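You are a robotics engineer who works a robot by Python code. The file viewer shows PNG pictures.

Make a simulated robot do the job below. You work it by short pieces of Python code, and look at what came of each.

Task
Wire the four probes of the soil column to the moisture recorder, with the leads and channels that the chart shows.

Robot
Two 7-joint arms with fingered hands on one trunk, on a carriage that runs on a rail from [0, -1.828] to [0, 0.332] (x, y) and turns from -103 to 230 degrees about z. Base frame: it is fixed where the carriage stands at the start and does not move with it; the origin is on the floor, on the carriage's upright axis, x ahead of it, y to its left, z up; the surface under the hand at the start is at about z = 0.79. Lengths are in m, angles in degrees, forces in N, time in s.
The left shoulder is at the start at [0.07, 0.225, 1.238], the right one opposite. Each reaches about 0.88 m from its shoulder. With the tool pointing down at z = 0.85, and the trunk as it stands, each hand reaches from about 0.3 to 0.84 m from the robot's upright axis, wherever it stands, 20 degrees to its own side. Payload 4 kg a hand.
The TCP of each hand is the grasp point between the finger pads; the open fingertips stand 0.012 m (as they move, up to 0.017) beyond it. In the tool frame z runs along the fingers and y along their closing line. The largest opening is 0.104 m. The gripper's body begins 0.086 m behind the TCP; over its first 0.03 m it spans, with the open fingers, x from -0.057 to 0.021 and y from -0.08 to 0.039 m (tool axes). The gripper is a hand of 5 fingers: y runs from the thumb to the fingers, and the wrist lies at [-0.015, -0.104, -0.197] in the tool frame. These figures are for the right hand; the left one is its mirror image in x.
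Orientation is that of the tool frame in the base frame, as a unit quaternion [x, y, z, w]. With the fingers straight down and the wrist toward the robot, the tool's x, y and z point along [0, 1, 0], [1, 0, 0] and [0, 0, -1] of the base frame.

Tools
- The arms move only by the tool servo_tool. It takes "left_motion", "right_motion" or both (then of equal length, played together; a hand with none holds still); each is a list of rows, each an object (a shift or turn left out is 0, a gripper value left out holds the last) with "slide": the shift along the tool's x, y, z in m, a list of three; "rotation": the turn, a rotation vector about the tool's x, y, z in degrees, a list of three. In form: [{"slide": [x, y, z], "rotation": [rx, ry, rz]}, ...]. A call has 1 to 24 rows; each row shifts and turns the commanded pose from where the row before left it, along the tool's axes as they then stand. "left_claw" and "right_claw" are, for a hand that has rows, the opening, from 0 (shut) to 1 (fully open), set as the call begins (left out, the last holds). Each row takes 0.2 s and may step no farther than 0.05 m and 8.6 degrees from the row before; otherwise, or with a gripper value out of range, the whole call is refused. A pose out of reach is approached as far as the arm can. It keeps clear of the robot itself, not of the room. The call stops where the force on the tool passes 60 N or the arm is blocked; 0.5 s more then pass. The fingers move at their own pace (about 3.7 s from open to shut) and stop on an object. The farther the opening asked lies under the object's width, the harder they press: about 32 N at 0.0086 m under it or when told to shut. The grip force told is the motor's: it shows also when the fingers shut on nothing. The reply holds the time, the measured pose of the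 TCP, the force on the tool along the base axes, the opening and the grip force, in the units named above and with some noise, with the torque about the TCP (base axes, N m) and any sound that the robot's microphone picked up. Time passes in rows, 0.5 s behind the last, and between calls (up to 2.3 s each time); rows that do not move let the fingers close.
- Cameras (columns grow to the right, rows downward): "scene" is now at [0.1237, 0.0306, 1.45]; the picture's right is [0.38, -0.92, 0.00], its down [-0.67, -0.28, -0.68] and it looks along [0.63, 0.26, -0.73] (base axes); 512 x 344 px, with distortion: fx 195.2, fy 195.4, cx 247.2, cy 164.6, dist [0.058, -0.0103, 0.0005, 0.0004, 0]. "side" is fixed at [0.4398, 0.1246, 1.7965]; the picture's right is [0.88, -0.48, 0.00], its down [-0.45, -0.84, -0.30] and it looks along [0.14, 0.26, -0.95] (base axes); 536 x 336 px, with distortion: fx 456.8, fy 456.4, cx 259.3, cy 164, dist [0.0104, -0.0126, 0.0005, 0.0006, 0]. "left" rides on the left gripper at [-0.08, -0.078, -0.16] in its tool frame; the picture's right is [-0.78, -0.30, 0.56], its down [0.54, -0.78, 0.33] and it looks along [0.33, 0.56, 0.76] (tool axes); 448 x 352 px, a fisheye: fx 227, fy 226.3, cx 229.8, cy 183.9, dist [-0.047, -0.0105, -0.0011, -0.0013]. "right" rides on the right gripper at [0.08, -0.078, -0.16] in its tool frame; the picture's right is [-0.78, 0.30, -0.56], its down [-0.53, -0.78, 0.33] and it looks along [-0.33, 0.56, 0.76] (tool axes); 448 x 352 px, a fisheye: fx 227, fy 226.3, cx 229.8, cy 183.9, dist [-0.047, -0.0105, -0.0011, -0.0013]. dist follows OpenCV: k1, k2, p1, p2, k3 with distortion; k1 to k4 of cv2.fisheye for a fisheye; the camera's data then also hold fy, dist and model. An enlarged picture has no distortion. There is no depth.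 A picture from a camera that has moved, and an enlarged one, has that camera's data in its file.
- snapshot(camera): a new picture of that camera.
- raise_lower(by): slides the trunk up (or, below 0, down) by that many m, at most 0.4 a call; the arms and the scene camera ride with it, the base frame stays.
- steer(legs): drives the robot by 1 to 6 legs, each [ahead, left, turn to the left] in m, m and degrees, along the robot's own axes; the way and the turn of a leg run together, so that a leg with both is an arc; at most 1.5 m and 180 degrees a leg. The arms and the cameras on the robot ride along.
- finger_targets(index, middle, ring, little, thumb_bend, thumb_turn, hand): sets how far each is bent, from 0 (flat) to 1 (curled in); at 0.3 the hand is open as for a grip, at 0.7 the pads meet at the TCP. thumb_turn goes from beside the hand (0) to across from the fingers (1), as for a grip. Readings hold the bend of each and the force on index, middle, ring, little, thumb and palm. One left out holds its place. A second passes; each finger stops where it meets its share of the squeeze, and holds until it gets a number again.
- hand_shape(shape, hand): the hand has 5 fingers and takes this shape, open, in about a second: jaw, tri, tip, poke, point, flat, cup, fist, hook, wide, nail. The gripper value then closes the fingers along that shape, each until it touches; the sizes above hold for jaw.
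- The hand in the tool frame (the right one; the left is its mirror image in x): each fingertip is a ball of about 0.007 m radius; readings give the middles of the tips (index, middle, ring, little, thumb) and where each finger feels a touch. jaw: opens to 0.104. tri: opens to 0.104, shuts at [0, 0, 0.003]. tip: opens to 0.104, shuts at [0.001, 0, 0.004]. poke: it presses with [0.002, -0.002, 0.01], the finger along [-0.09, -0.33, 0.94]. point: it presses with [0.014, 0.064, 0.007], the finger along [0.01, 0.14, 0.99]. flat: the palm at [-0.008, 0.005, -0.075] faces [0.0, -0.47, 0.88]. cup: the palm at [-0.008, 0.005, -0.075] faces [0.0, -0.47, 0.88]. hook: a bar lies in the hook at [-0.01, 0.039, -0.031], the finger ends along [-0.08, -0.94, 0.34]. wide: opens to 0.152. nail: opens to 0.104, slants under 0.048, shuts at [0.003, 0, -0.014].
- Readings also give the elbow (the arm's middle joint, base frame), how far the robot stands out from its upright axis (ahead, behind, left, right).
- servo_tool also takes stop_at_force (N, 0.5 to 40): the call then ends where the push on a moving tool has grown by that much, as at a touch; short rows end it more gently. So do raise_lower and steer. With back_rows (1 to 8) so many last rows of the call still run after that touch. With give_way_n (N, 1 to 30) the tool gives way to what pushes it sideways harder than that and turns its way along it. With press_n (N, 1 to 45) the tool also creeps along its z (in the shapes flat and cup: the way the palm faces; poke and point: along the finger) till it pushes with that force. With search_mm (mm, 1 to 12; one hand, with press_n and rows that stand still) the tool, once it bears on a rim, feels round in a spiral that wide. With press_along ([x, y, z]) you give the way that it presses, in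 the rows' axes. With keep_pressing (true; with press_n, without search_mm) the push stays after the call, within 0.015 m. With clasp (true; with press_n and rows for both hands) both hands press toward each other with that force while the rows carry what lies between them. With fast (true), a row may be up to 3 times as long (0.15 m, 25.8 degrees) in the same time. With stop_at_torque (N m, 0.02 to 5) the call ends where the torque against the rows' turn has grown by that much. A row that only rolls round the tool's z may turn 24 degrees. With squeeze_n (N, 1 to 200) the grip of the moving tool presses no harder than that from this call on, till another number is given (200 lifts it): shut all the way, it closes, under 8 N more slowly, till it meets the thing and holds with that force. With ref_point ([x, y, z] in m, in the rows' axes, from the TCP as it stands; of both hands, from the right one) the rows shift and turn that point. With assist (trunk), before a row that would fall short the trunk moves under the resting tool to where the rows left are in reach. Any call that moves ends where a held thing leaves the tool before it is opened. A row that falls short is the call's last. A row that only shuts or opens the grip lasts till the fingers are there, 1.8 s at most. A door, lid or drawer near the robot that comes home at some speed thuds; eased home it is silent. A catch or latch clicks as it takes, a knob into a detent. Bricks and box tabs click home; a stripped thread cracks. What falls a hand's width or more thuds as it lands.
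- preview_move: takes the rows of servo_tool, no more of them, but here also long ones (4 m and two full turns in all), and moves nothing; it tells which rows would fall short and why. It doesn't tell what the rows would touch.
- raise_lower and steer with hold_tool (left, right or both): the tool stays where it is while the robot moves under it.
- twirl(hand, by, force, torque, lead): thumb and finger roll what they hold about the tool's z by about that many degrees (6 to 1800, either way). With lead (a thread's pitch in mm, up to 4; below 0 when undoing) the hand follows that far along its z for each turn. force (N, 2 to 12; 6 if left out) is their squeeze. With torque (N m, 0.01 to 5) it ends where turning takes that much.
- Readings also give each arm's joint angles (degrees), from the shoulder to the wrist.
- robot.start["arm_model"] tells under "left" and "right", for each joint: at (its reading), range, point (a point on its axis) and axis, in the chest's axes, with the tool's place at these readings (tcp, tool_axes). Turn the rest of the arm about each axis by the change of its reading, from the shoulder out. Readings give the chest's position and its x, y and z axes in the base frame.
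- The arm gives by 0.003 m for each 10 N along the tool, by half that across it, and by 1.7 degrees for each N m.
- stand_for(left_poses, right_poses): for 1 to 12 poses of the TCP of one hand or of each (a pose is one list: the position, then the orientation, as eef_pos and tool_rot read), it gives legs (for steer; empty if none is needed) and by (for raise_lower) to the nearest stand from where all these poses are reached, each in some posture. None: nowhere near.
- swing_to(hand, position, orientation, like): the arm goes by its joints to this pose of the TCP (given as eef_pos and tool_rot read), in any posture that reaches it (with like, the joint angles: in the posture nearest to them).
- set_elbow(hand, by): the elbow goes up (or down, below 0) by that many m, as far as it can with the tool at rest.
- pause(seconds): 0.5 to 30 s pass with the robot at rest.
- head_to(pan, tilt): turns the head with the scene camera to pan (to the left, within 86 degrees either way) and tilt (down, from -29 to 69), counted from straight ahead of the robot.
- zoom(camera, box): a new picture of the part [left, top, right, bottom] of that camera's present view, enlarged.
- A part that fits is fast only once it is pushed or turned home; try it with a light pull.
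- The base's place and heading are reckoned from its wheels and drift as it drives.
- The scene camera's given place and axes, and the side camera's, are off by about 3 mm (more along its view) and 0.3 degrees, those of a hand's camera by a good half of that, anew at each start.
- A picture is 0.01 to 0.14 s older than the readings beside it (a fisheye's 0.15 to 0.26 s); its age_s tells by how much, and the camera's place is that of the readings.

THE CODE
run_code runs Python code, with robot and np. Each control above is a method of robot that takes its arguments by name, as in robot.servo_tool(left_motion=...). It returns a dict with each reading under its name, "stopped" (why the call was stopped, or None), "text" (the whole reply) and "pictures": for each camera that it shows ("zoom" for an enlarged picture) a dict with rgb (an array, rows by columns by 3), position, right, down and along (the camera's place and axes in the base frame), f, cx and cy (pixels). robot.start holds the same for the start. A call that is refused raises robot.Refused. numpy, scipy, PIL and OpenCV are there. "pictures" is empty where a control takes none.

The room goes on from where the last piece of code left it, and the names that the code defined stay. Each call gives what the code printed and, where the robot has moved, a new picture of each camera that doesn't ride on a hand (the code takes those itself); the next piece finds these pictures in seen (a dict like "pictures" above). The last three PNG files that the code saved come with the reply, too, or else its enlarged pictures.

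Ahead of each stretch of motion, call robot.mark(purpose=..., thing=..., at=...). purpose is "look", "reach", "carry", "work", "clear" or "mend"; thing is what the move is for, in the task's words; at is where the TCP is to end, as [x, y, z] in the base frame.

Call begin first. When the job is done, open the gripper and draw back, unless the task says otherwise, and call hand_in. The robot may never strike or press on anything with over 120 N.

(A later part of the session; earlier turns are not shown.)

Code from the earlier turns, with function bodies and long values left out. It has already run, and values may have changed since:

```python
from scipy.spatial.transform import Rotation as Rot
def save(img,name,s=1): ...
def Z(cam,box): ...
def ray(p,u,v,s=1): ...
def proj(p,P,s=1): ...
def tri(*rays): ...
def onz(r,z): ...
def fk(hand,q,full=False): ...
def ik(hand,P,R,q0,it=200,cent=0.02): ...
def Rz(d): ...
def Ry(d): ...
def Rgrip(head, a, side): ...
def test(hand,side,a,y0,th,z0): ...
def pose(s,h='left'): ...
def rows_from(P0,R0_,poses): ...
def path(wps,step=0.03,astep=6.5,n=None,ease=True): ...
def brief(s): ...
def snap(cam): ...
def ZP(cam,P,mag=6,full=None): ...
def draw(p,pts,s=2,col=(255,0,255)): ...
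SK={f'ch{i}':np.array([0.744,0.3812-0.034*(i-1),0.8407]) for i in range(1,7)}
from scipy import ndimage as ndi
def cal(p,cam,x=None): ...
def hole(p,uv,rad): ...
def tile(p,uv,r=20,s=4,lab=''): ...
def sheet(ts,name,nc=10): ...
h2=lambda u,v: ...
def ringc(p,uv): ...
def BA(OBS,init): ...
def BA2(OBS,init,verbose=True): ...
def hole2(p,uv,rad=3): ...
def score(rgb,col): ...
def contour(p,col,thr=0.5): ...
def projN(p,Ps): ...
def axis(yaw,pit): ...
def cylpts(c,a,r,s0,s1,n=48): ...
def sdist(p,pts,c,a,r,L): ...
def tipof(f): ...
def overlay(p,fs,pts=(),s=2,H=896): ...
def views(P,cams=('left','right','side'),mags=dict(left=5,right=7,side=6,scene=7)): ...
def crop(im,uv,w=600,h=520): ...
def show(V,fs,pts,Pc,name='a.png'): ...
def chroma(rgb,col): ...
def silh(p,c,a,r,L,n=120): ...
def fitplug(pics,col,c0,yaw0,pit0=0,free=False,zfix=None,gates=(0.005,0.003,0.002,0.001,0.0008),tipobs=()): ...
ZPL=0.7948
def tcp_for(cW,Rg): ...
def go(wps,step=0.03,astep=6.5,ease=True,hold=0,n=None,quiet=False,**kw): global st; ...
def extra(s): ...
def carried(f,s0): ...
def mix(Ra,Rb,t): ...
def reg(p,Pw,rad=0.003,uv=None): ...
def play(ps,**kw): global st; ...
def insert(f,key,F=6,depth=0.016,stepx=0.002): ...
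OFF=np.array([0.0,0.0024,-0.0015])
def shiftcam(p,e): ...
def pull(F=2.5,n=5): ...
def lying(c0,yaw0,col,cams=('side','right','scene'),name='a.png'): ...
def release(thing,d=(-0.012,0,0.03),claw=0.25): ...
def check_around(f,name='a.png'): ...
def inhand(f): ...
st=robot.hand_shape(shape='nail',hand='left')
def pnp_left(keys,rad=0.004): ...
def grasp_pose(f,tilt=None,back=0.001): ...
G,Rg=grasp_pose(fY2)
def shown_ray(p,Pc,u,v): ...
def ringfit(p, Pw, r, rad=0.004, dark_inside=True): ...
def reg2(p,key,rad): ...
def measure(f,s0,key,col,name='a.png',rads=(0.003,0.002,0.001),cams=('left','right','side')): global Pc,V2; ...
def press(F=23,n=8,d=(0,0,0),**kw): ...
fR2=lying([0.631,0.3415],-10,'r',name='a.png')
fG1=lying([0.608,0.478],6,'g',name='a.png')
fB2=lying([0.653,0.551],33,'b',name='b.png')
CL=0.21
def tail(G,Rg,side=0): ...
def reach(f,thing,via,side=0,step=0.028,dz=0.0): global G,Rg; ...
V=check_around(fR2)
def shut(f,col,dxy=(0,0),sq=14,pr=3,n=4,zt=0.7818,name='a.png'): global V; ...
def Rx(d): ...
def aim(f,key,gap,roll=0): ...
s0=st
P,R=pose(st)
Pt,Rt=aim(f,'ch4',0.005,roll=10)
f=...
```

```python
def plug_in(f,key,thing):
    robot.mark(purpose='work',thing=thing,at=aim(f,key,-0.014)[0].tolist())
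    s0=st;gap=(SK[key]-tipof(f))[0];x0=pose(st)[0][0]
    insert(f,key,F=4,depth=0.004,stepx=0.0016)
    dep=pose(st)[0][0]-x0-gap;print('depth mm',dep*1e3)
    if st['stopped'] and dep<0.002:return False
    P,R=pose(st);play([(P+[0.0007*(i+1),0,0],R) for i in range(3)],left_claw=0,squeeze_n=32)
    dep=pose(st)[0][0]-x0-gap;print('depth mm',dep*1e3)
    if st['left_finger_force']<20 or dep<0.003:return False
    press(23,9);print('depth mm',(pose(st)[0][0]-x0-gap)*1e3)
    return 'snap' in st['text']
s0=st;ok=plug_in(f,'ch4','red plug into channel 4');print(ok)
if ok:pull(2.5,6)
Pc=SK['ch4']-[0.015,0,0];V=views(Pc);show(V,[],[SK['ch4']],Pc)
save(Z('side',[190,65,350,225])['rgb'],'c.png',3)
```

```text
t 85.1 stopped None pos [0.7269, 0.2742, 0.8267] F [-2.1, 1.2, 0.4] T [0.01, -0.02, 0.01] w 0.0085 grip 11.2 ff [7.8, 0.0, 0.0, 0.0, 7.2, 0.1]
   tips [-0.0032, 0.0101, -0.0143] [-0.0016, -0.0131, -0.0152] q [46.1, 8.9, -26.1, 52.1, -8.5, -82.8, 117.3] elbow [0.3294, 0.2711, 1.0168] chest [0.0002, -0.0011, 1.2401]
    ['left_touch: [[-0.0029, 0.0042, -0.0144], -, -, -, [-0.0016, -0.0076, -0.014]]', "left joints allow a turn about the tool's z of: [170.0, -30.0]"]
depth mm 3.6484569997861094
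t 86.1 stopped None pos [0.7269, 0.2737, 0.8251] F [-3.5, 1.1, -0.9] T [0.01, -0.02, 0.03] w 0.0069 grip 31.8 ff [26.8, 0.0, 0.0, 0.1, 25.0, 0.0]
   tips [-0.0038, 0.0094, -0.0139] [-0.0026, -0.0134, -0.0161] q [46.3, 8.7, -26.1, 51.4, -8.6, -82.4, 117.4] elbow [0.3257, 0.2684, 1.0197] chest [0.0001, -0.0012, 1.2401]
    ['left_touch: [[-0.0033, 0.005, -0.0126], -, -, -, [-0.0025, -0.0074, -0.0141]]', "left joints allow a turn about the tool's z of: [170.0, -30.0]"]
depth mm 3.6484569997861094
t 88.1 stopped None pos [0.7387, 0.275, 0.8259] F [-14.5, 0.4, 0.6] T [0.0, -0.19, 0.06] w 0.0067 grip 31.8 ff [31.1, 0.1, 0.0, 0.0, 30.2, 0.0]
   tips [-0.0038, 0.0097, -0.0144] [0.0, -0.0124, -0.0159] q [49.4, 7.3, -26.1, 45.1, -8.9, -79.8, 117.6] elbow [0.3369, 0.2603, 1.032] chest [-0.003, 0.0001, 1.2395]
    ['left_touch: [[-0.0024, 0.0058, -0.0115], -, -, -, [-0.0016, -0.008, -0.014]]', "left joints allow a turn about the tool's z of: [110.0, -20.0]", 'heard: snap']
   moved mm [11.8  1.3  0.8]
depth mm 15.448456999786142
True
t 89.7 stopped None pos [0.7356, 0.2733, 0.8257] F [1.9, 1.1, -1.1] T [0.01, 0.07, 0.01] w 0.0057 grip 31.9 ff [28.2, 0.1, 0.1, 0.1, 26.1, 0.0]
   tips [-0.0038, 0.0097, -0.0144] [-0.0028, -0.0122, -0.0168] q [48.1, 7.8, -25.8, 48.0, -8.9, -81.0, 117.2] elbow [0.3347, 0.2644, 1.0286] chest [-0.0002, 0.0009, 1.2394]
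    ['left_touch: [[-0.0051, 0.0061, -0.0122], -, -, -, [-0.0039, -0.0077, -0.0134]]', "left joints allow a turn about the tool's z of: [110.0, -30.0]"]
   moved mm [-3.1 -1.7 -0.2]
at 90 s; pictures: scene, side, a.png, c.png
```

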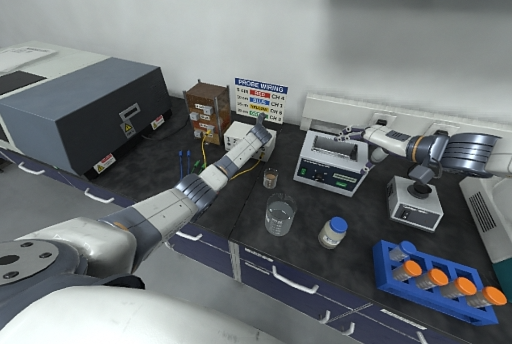

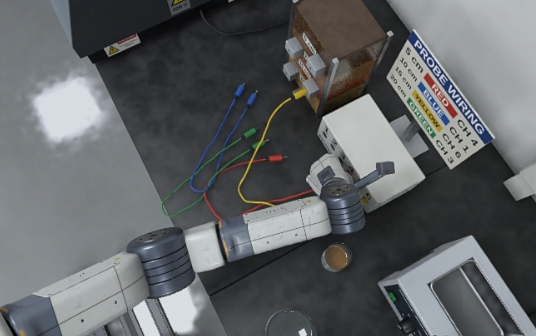

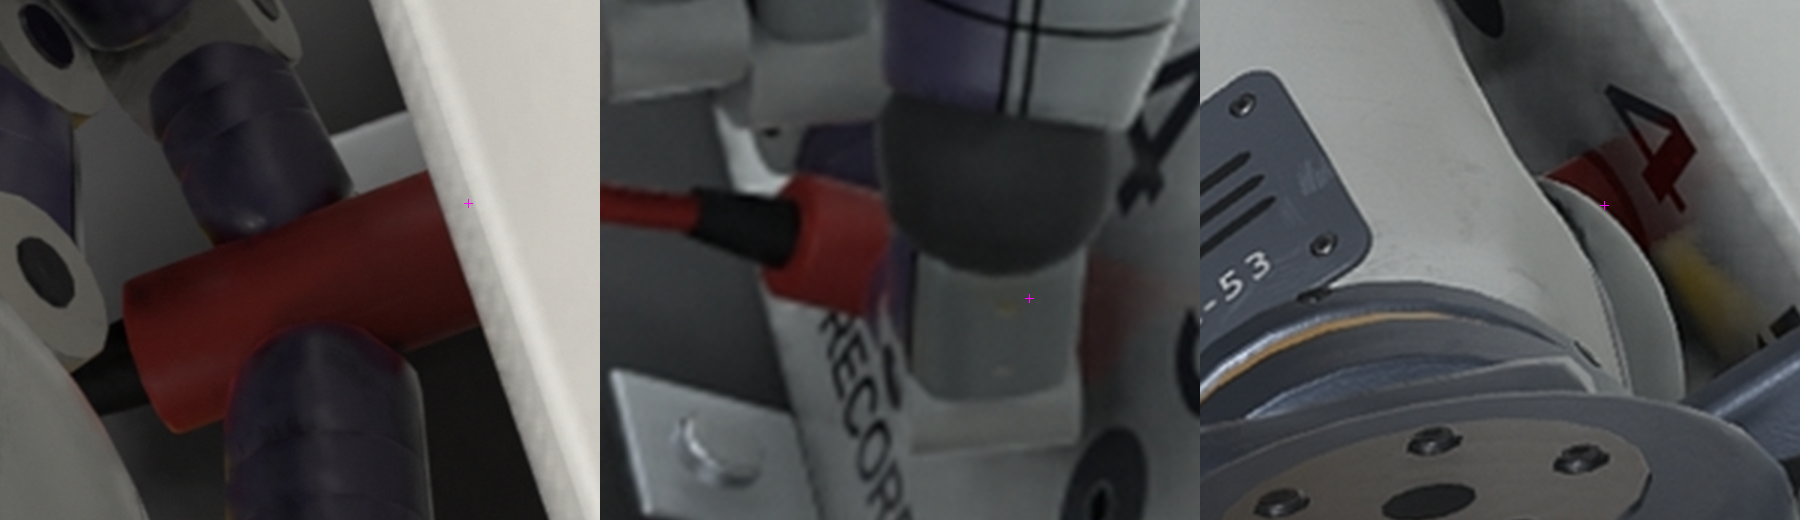

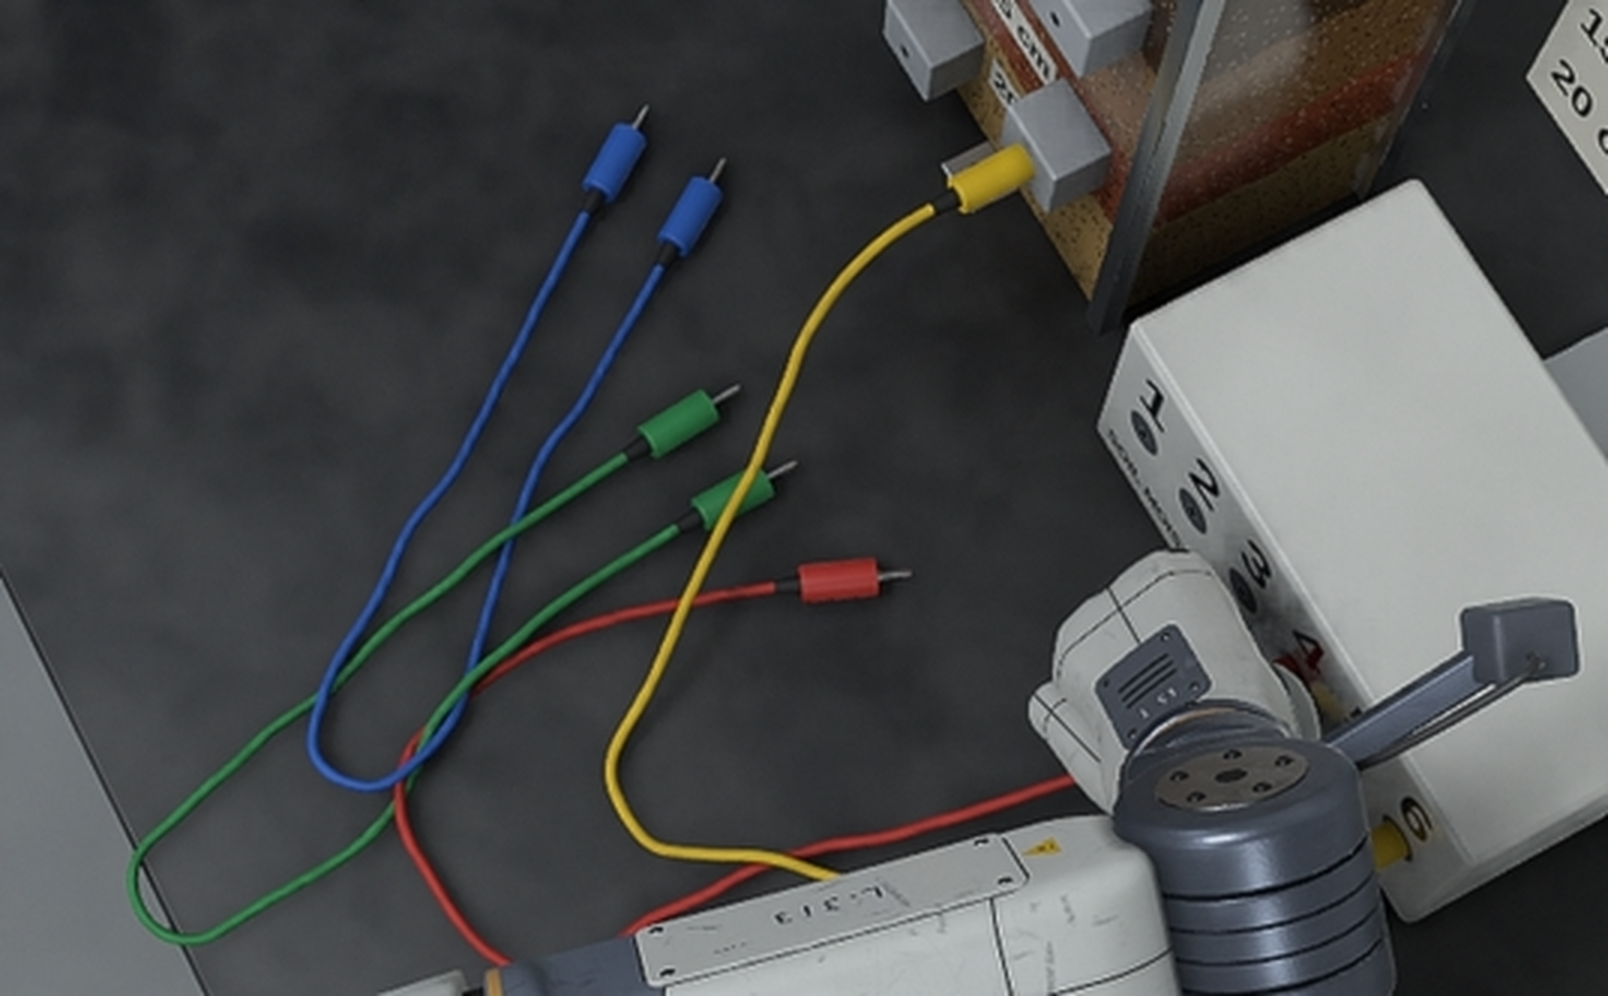

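```python
fR1=lying([0.631,0.398],-26,'r');fG1=lying(fG1['c'],5,'g');fG2=lying([0.614,0.442],5,'g');fB1=lying([0.636,0.586],35,'b');fB2=lying(fB2['c'],34,'b')
def cable3d(cols,box=((0.40,0.745),(0.18,0.66),(0.788,1.0)),pics=None,res=0.002):
    pics=pics or [cal(Z('side',[170,40,370,235]),'side'),cal(Z('scene',[160,95,275,215]),'scene'),cal(Z('right',[40,60,185,190]),'right')]
    g=np.stack(np.meshgrid(*[np.arange(a,b,res) for a,b in box],indexing='ij'),-1).reshape(-1,3);out={}
    uv=[projN(p,g) for p in pics]
    for col in cols:
        v=[ndi.map_coordinates(((score(p['rgb'],col)>0.55)&(chroma(p['rgb'],col)>35)).astype(np.float32),[u[:,1],u[:,0]],order=1)>0.3 for p,u in zip(pics,uv)]
        out[col]=(g,np.array(v))
    return out,pics
C3,pics=cable3d('y')
g,v=C3['y'];Y=g[v[0]&v[2]&(g[:,1]>0.34)]
for x in np.arange(0.52,0.74,0.02):
    k=np.abs(Y[:,0]-x)<0.003
    if k.any():print(np.median(Y[k],0),Y[k].std(0).round(3),k.sum())
save(pics[2]['rgb'],'a.png',3);save(pics[1]['rgb'],'b.png',3)
```

```text
{'c': array([0.6317, 0.395 , 0.7948]), 'yaw': -22.01, 'pit': -0.0, 'r': 6.87, 'L': 27.6, 'n': [120, 62, 0], 'rms': 0.188}
{'c': array([0.6085, 0.4782, 0.7948]), 'yaw': 5.53, 'pit': -0.0, 'r': 6.87, 'L': 27.6, 'n': [110, 38, 106], 'rms': 0.191}
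{'c': array([0.6126, 0.4429, 0.7948]), 'yaw': 1.86, 'pit': -0.0, 'r': 6.87, 'L': 27.6, 'n': [94, 97, 87], 'rms': 0.224}
{'c': array([0.637 , 0.5859, 0.7948]), 'yaw': 35.5, 'pit': 0.0, 'r': 6.87, 'L': 27.6, 'n': [110, 50, 107], 'rms': 0.196}
{'c': array([0.6523, 0.552 , 0.7948]), 'yaw': 33.05, 'pit': 0.0, 'r': 6.87, 'L': 27.6, 'n': [110, 71, 107], 'rms': 0.209}
[0.52  0.352 0.798] [0.001 0.009 0.008] 447
[0.54  0.384 0.804] [0.002 0.003 0.004] 61
[0.56  0.396 0.815] [0.002 0.003 0.004] 76
[0.58  0.41  0.827] [0.002 0.003 0.004] 80
[0.6   0.424 0.84 ] [0.002 0.003 0.004] 66
[0.62  0.436 0.849] [0.002 0.003 0.003] 52
at 90 s; pictures: a.png, b.png
```

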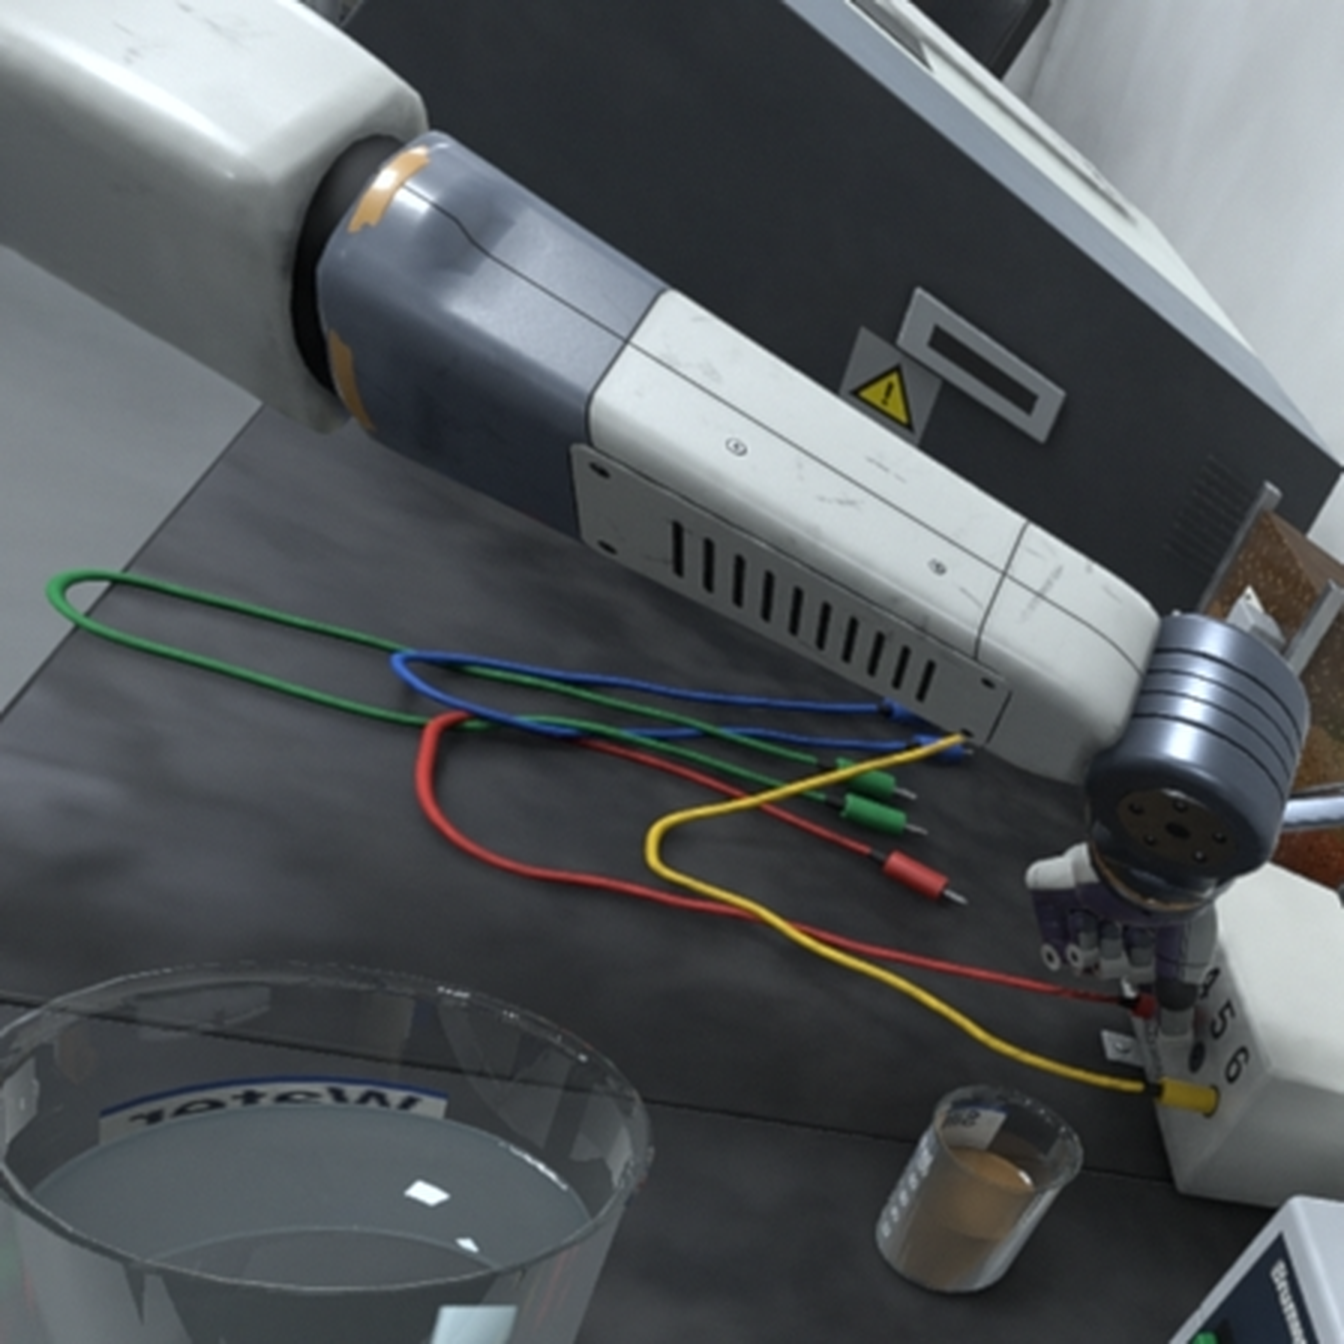

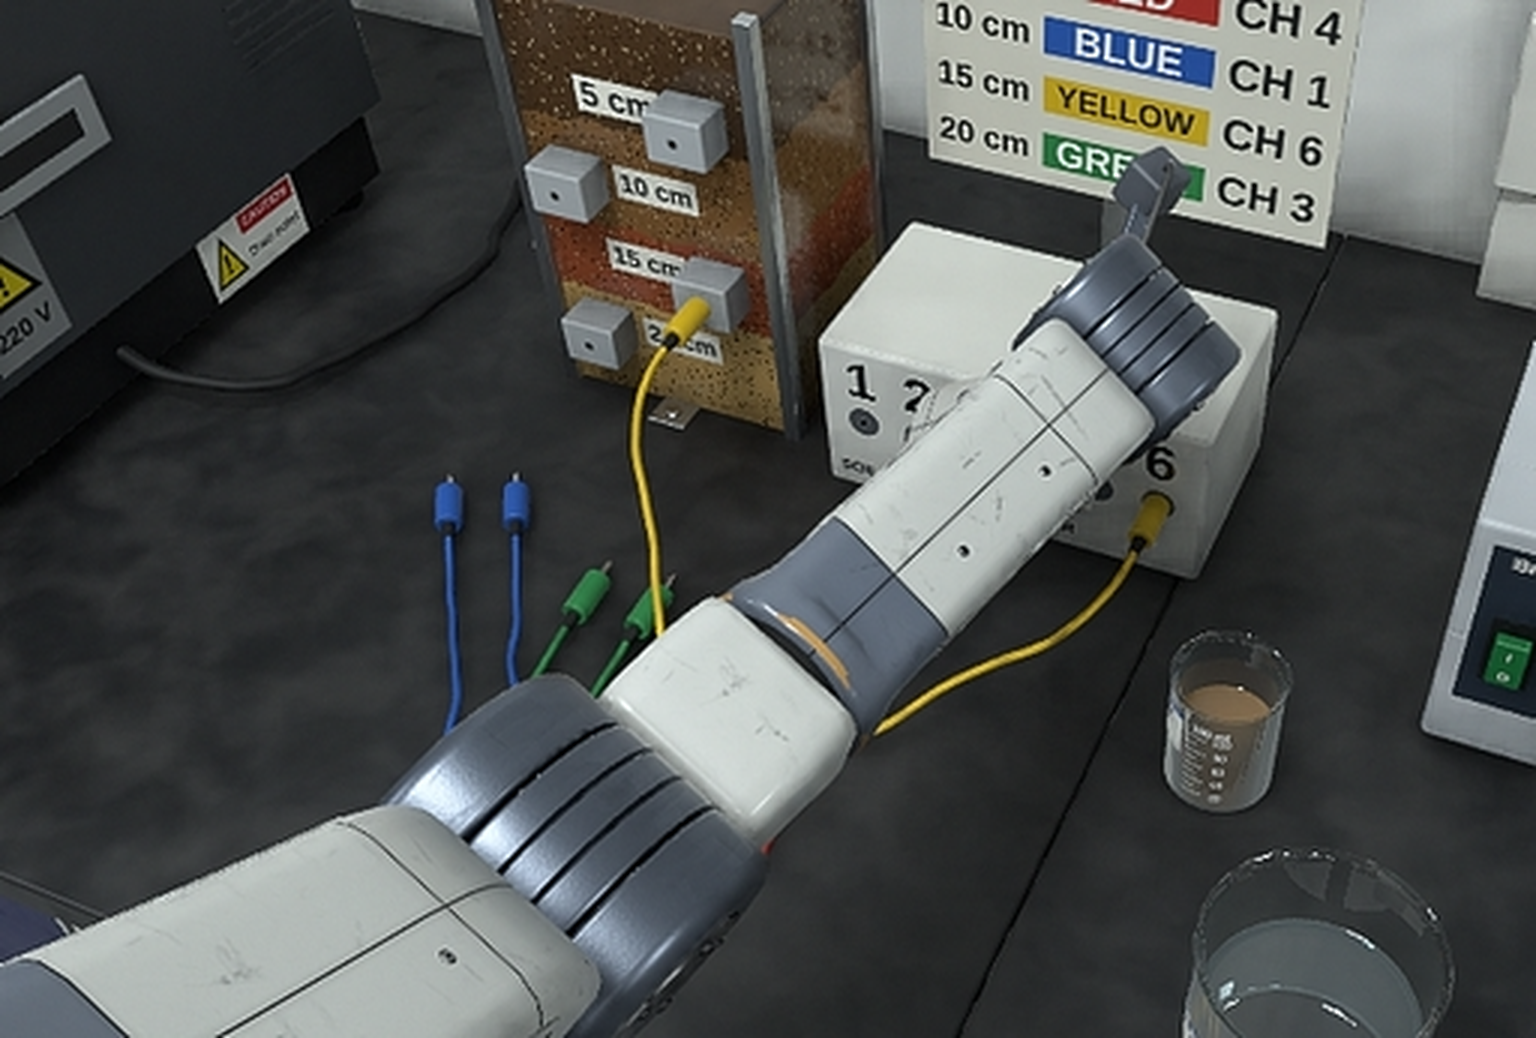

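```python
release('red plug in channel 4',d=(-0.014,0.004,0.028),claw=CL)
G,Rg=grasp_pose(fG2,back=0.0025);P,R=pose(st)
robot.mark(purpose='reach',thing='green lead, first plug',at=G.tolist())
side=-1.2;top=G+[0,0,0.02]+Rg[:,1]*side*0.007
ps=path([(P,R),(np.array([0.61,0.36,0.865]),mix(R,Rg,0.6)),(np.array([0.58,0.455,0.845]),Rg),(np.array([0.587,0.485,0.806]),Rg)],step=0.03,ease=False)
ps+=path([ps[-1],(top,Rg)],step=0.012,ease=False)+tail(G,Rg,side);print(len(ps))
play(ps);print('err',((pose(st)[0]-G)*1e3).round(1))
V=check_around(fG2)
save(np.hstack([draw(ZP('left',fG2['c'],2.5),[]),draw(ZP('right',fG2['c']+[0,0,0.03],6),[])]),'b.png')
```

```text
t 91.9 stopped None pos [0.7207, 0.2769, 0.8532] F [0.4, -0.6, -0.5] T [0.0, -0.04, -0.02] w 0.023 grip 0.1 ff [0.0, 0.0, 0.0, 0.0, 0.1, 0.0]
   tips [-0.0014, 0.0189, -0.0135] [-0.0033, -0.0188, -0.0146] q [45.3, 10.1, -24.8, 58.4, -8.3, -87.6, 115.1] elbow [0.3198, 0.2756, 1.0161] chest [0.0, 0.0001, 1.2395]
    ["left joints allow a turn about the tool's z of: [110.0, -50.0]"]
20
t 96.4 stopped None pos [0.6145, 0.4389, 0.792] F [-2.4, -3.6, 13.1] T [0.51, 0.07, 0.11] w 0.021 grip 0.0 ff [14.6, 0.1, 0.0, 0.0, 0.0, 0.1]
   tips [-0.003, 0.0154, -0.0148] [-0.0033, -0.0188, -0.0146] q [22.7, 28.3, -19.8, 77.3, -10.0, -79.9, 114.2] elbow [0.2056, 0.3806, 0.9699] chest [-0.0026, -0.0012, 1.24]
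    ['left_touch: [[0.0026, 0.034, -0.0118], -, -, -, -]', "left joints allow a turn about the tool's z of: [360.0, -110.0]"]
err [ 0.4 -2.6  9.9]
at 96 s; pictures: scene, side, a.png, b.png
```

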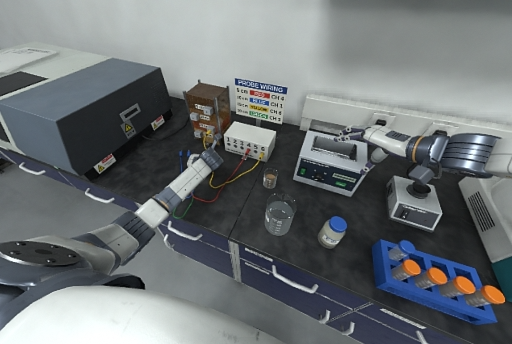

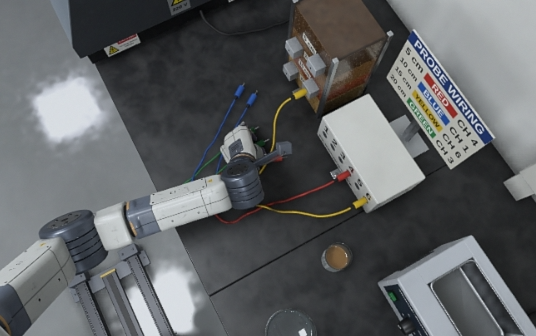

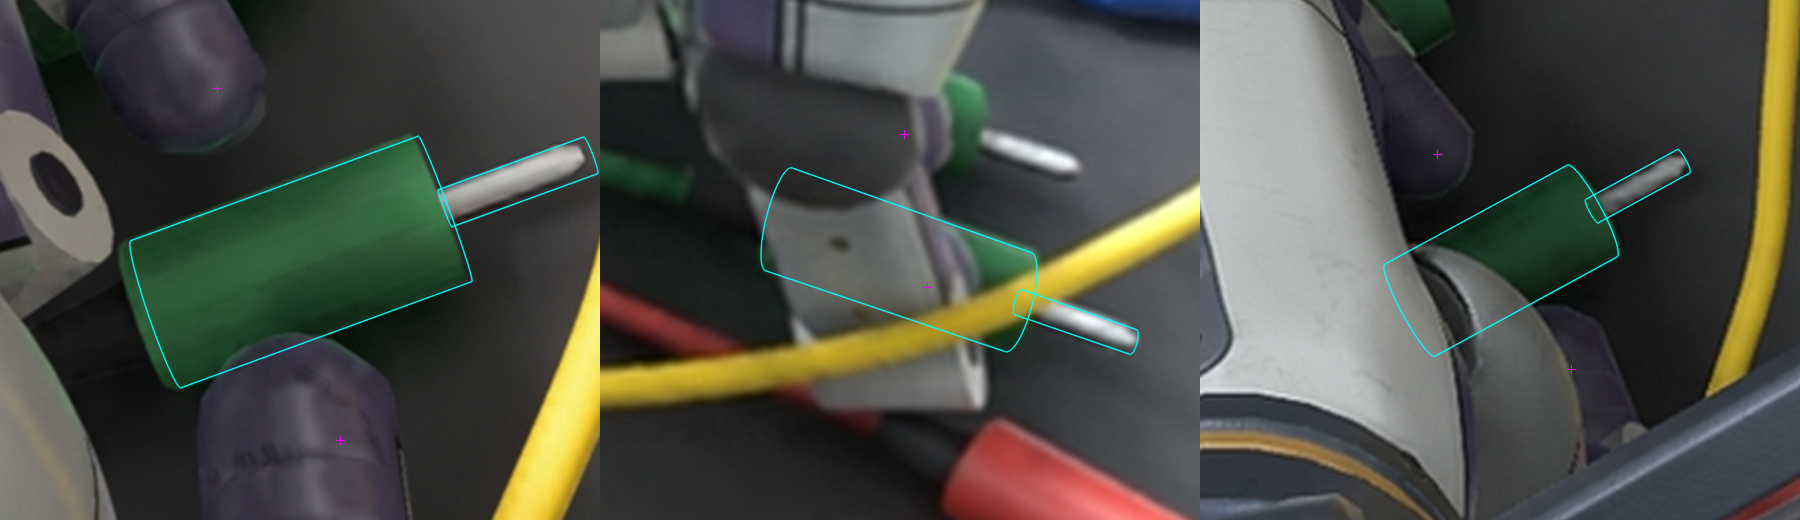

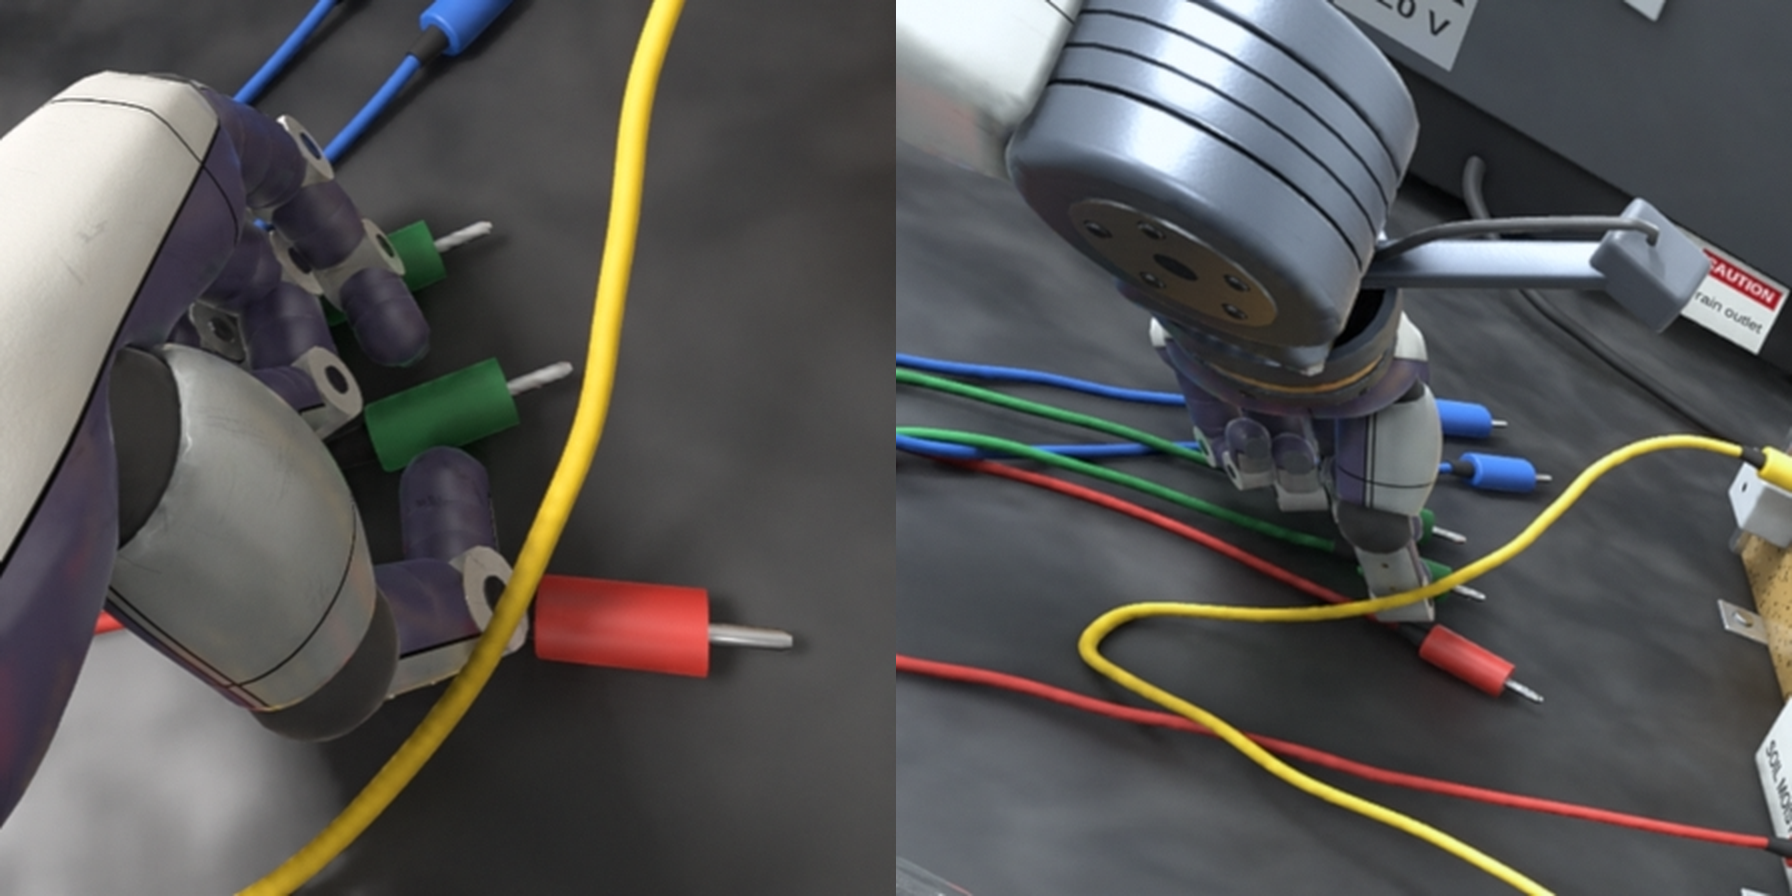

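```python
KN=np.array([-0.002,0.0355,-0.0175])
def kpose(f,G,Rg,lat,z,roll):
    # index knuckle at 'lat' to the left of the plug's axis and at height z, hand rolled thumb-side up
    a=axis(f['yaw'],0);y=Rg[:,1];R=Rot.from_rotvec(-a*np.radians(roll)).as_matrix()@Rg
    K0=G+OFF+Rg@KN;K=K0+y*(lat-(K0-f['c'])@y);K[2]=z
    return K-OFF-R@KN,R
K0=G+OFF+Rg@KN;print(K0,(K0-fG2['c'])@Rg[:,1])
seq=[(0.0316,0.8125,3),(0.026,0.811,10),(0.023,0.808,17),(0.021,0.8052,24),(0.022,0.803,29),(0.027,0.801,29),(0.033,0.8005,25),(0.038,0.8005,18),(0.039,0.801,11),(0.037,0.8015,5)]
ps=[kpose(fG2,G,Rg,*s) for s in seq]+[(G+[0,0,0.0012],Rg)]
robot.mark(purpose='mend',thing='green lead, first plug (its twin is in the way)',at=G.tolist())
st=robot.servo_tool(left_motion=rows_from(G+[0,0,0.001],Rg,ps));brief(st);print(extra(st),'err',((pose(st)[0]-G)*1e3).round(1))
V=check_around(fG2)
save(np.hstack([draw(ZP('left',fG2['c'],2.5),[]),draw(ZP('right',fG2['c']+[0,0,0.03],6),[])]),'b.png')
```

```text
[0.6073 0.4792 0.7973] 0.03650000000000002
t 99.0 stopped None pos [0.6137, 0.4424, 0.7861] F [-0.8, 0.0, 2.4] T [-0.06, -0.01, -0.01] w 0.022 grip 0.1 ff [0.0, 0.1, 0.0, 0.1, 2.0, 0.0]
   tips [-0.0026, 0.0189, -0.0132] [-0.0033, -0.0188, -0.0146] q [22.5, 27.8, -18.9, 76.6, -9.9, -79.4, 113.7] elbow [0.2033, 0.3794, 0.9683] chest [-0.001, 0.0008, 1.2389]
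['left_touch: [-, -, -, -, [-0.001, -0.0389, -0.0115]]', "left joints allow a turn about the tool's z of: [360.0, -110.0]"] err [-0.4  0.9  4. ]
at 103 s; pictures: scene, side, a.png, b.png
```

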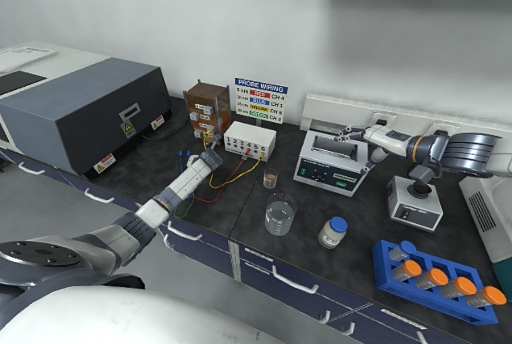

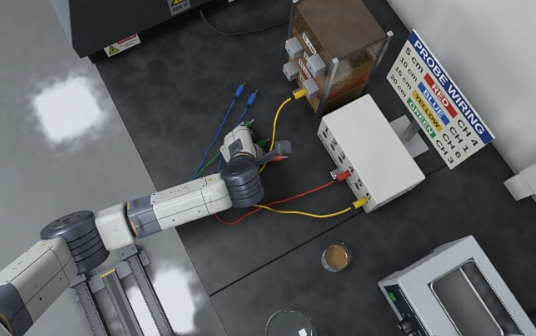

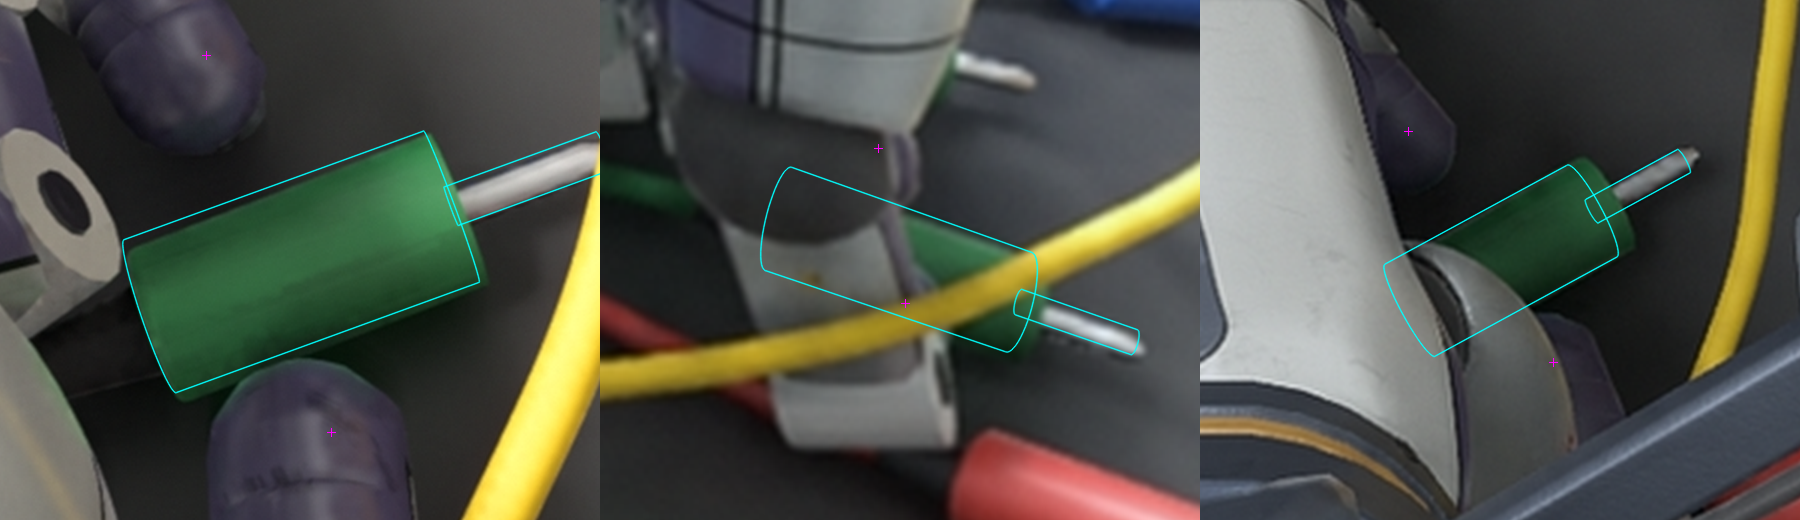

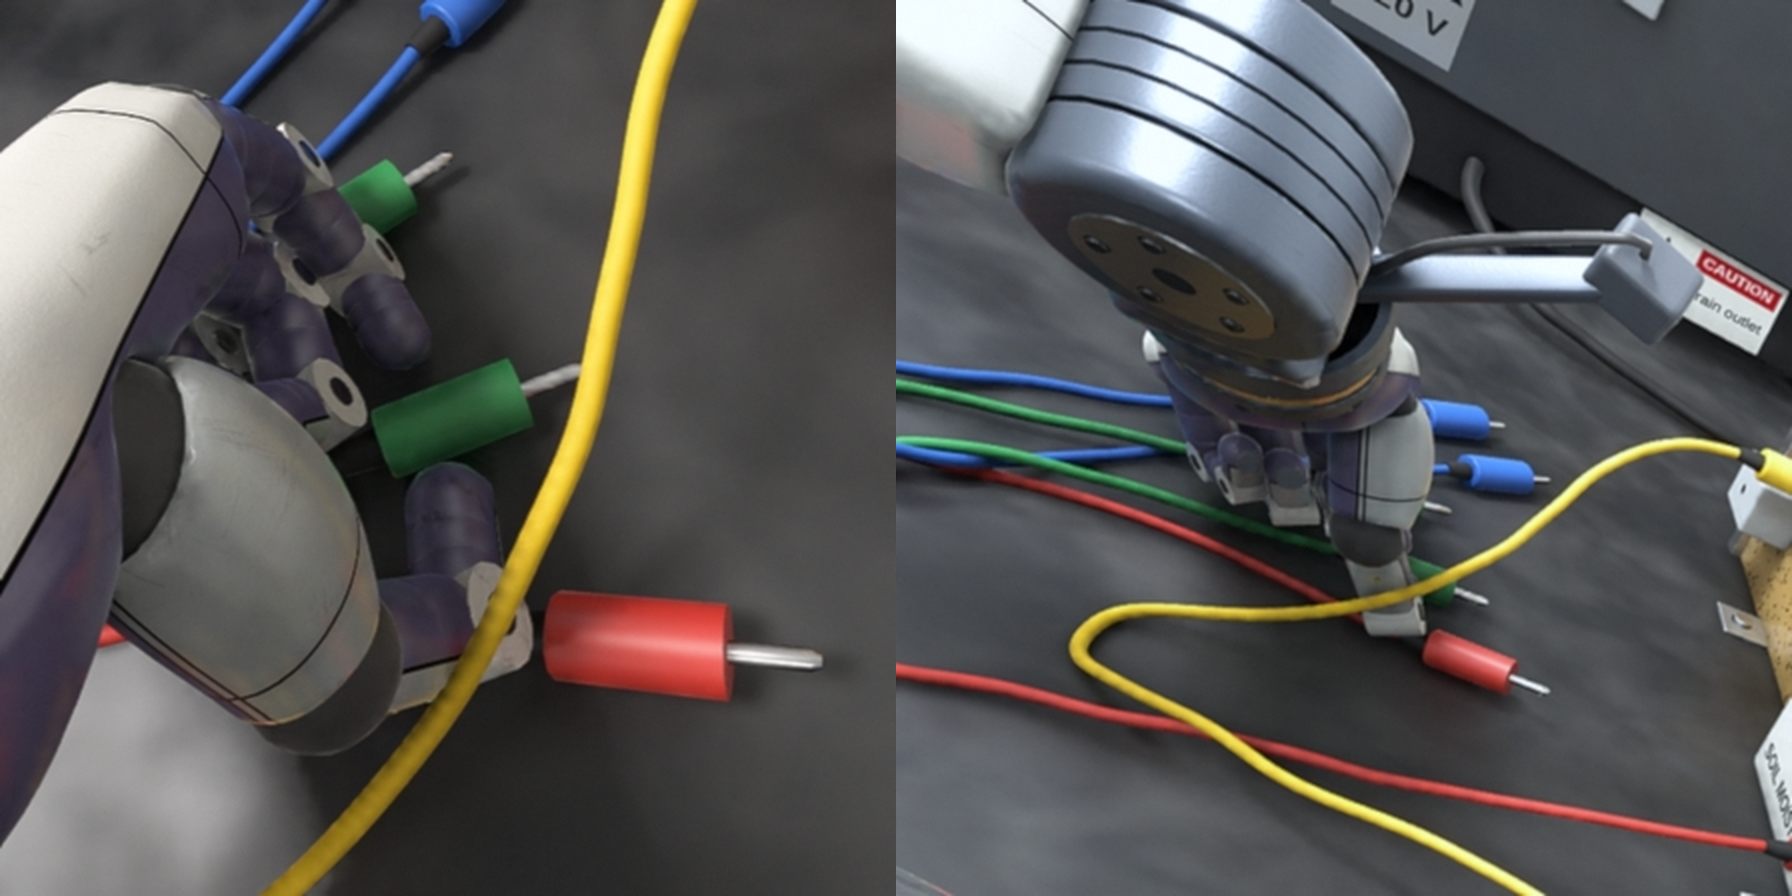

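```python
fG2=fitplug(V,'g',fG2['c'],fG2['yaw'],zfix=ZPL);print(fG2)
f=shut(fG2,'g',dxy=(0.001,0.0),pr=4.5,n=5,zt=0.7835)
```

```text
{'c': array([0.6132, 0.4421, 0.7948]), 'yaw': 3.32, 'pit': -0.0, 'r': 6.87, 'L': 27.6, 'n': [87, 30, 24], 'rms': 0.172}
t 104.9 stopped None pos [0.6145, 0.4412, 0.7831] F [0.8, -0.2, 3.0] T [-0.06, 0.0, 0.0] w 0.0084 grip 14.1 ff [15.5, 0.0, 0.1, 0.0, 15.0, 0.1]
   tips [-0.0043, 0.0111, -0.0139] [-0.0028, -0.0128, -0.0159] q [22.7, 27.6, -19.0, 75.9, -10.0, -79.0, 113.8] elbow [0.2061, 0.3742, 0.9658] chest [-0.001, 0.001, 1.2388]
    ['left_touch: [[-0.0029, 0.0055, -0.0141], -, -, -, [-0.0029, -0.0077, -0.0162]]', "left joints allow a turn about the tool's z of: [360.0, -110.0]"]
{'c': array([0.6151, 0.4422, 0.7948]), 'yaw': 2.39, 'pit': -0.0, 'r': 6.87, 'L': 27.6, 'n': [84, 33, 42], 'rms': 0.172}
plug - pinch mm [ 3.6 -0.4 -1.8]
at 105 s; pictures: scene, side, a.png
```

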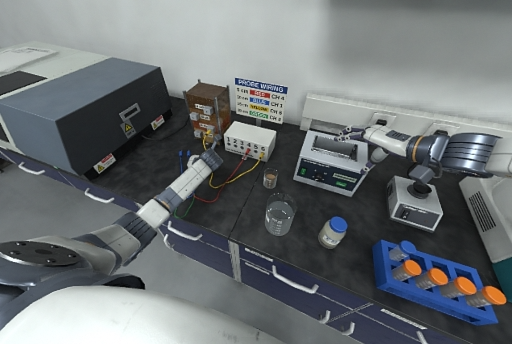

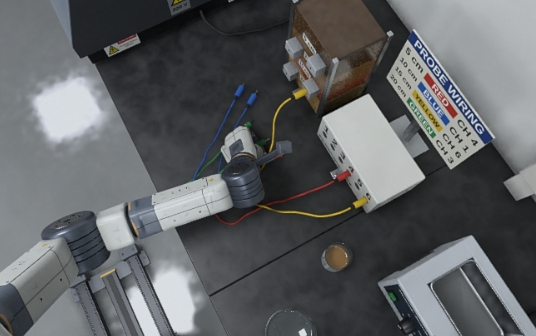

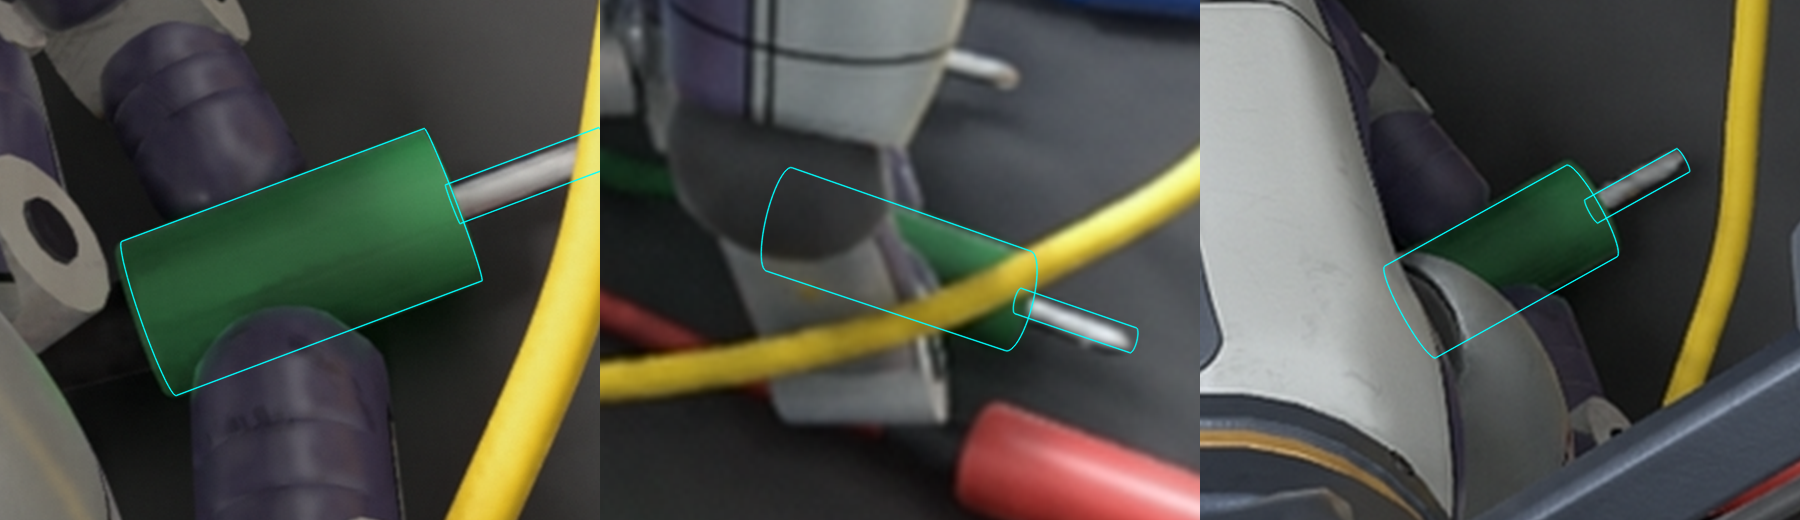

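```python
s0=st;P,R=pose(st);Pt,Rt=aim(f,'ch3',0.005,roll=24)
robot.mark(purpose='carry',thing='green lead to channel 3',at=Pt.tolist())
ps=[(P+[0,0,0.005],R),(P+[-0.001,0.001,0.013],R)]
ps+=path([ps[-1],(np.array([0.59,0.462,0.818]),R),(np.array([0.582,0.45,0.856]),mix(R,Rt,0.2)),(np.array([0.60,0.385,0.865]),mix(R,Rt,0.6)),(Pt+[-0.02,0.004,0.003],Rt)],step=0.019,ease=False)
ps+=[(Pt+[-0.009,0.001,0.001],Rt),(Pt+[-0.003,0,0],Rt)]+[(Pt,Rt)]*4;print(len(ps))
play(ps)
if not st['stopped']:
    f=measure(f,s0,'ch3','g',rads=(0.004,0.0025,0.001));inhand(f)
save(Z('side',[190,65,350,225])['rgb'],'c.png',3)
```

```text
23
t 109.6 stopped None pos [0.7141, 0.3052, 0.8274] F [0.0, -0.4, 0.9] T [0.02, 0.01, 0.02] w 0.0075 grip 14.0 ff [13.7, 0.0, 0.0, 0.0, 13.5, 0.0]
   tips [-0.0043, 0.0111, -0.0139] [-0.0023, -0.0137, -0.0161] q [40.5, 14.7, -15.3, 60.7, 4.4, -79.8, 108.3] elbow [0.2981, 0.3053, 1.0013] chest [-0.0004, -0.0002, 1.2401]
    ['left_touch: [[-0.0035, 0.0066, -0.0139], -, -, -, [-0.0021, -0.008, -0.0153]]', "left joints allow a turn about the tool's z of: [90.0, -50.0]"]
reg mm [0.61 2.2 ] 0.69
reg mm [-0.27  1.24] 0.81
reg mm [ 0.45 -0.11] 0.81
{'c': array([0.7143, 0.3137, 0.8397]), 'yaw': -3.8, 'pit': 4.7, 'r': 6.87, 'L': 27.6, 'n': [70, 13, 24], 'rms': 0.114} tip-hole mm [-5.64 -0.41  3.78]
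plug - pinch mm [ 3.4  1.1 -0.4]
at 110 s; pictures: scene, side, a.png, c.png
```

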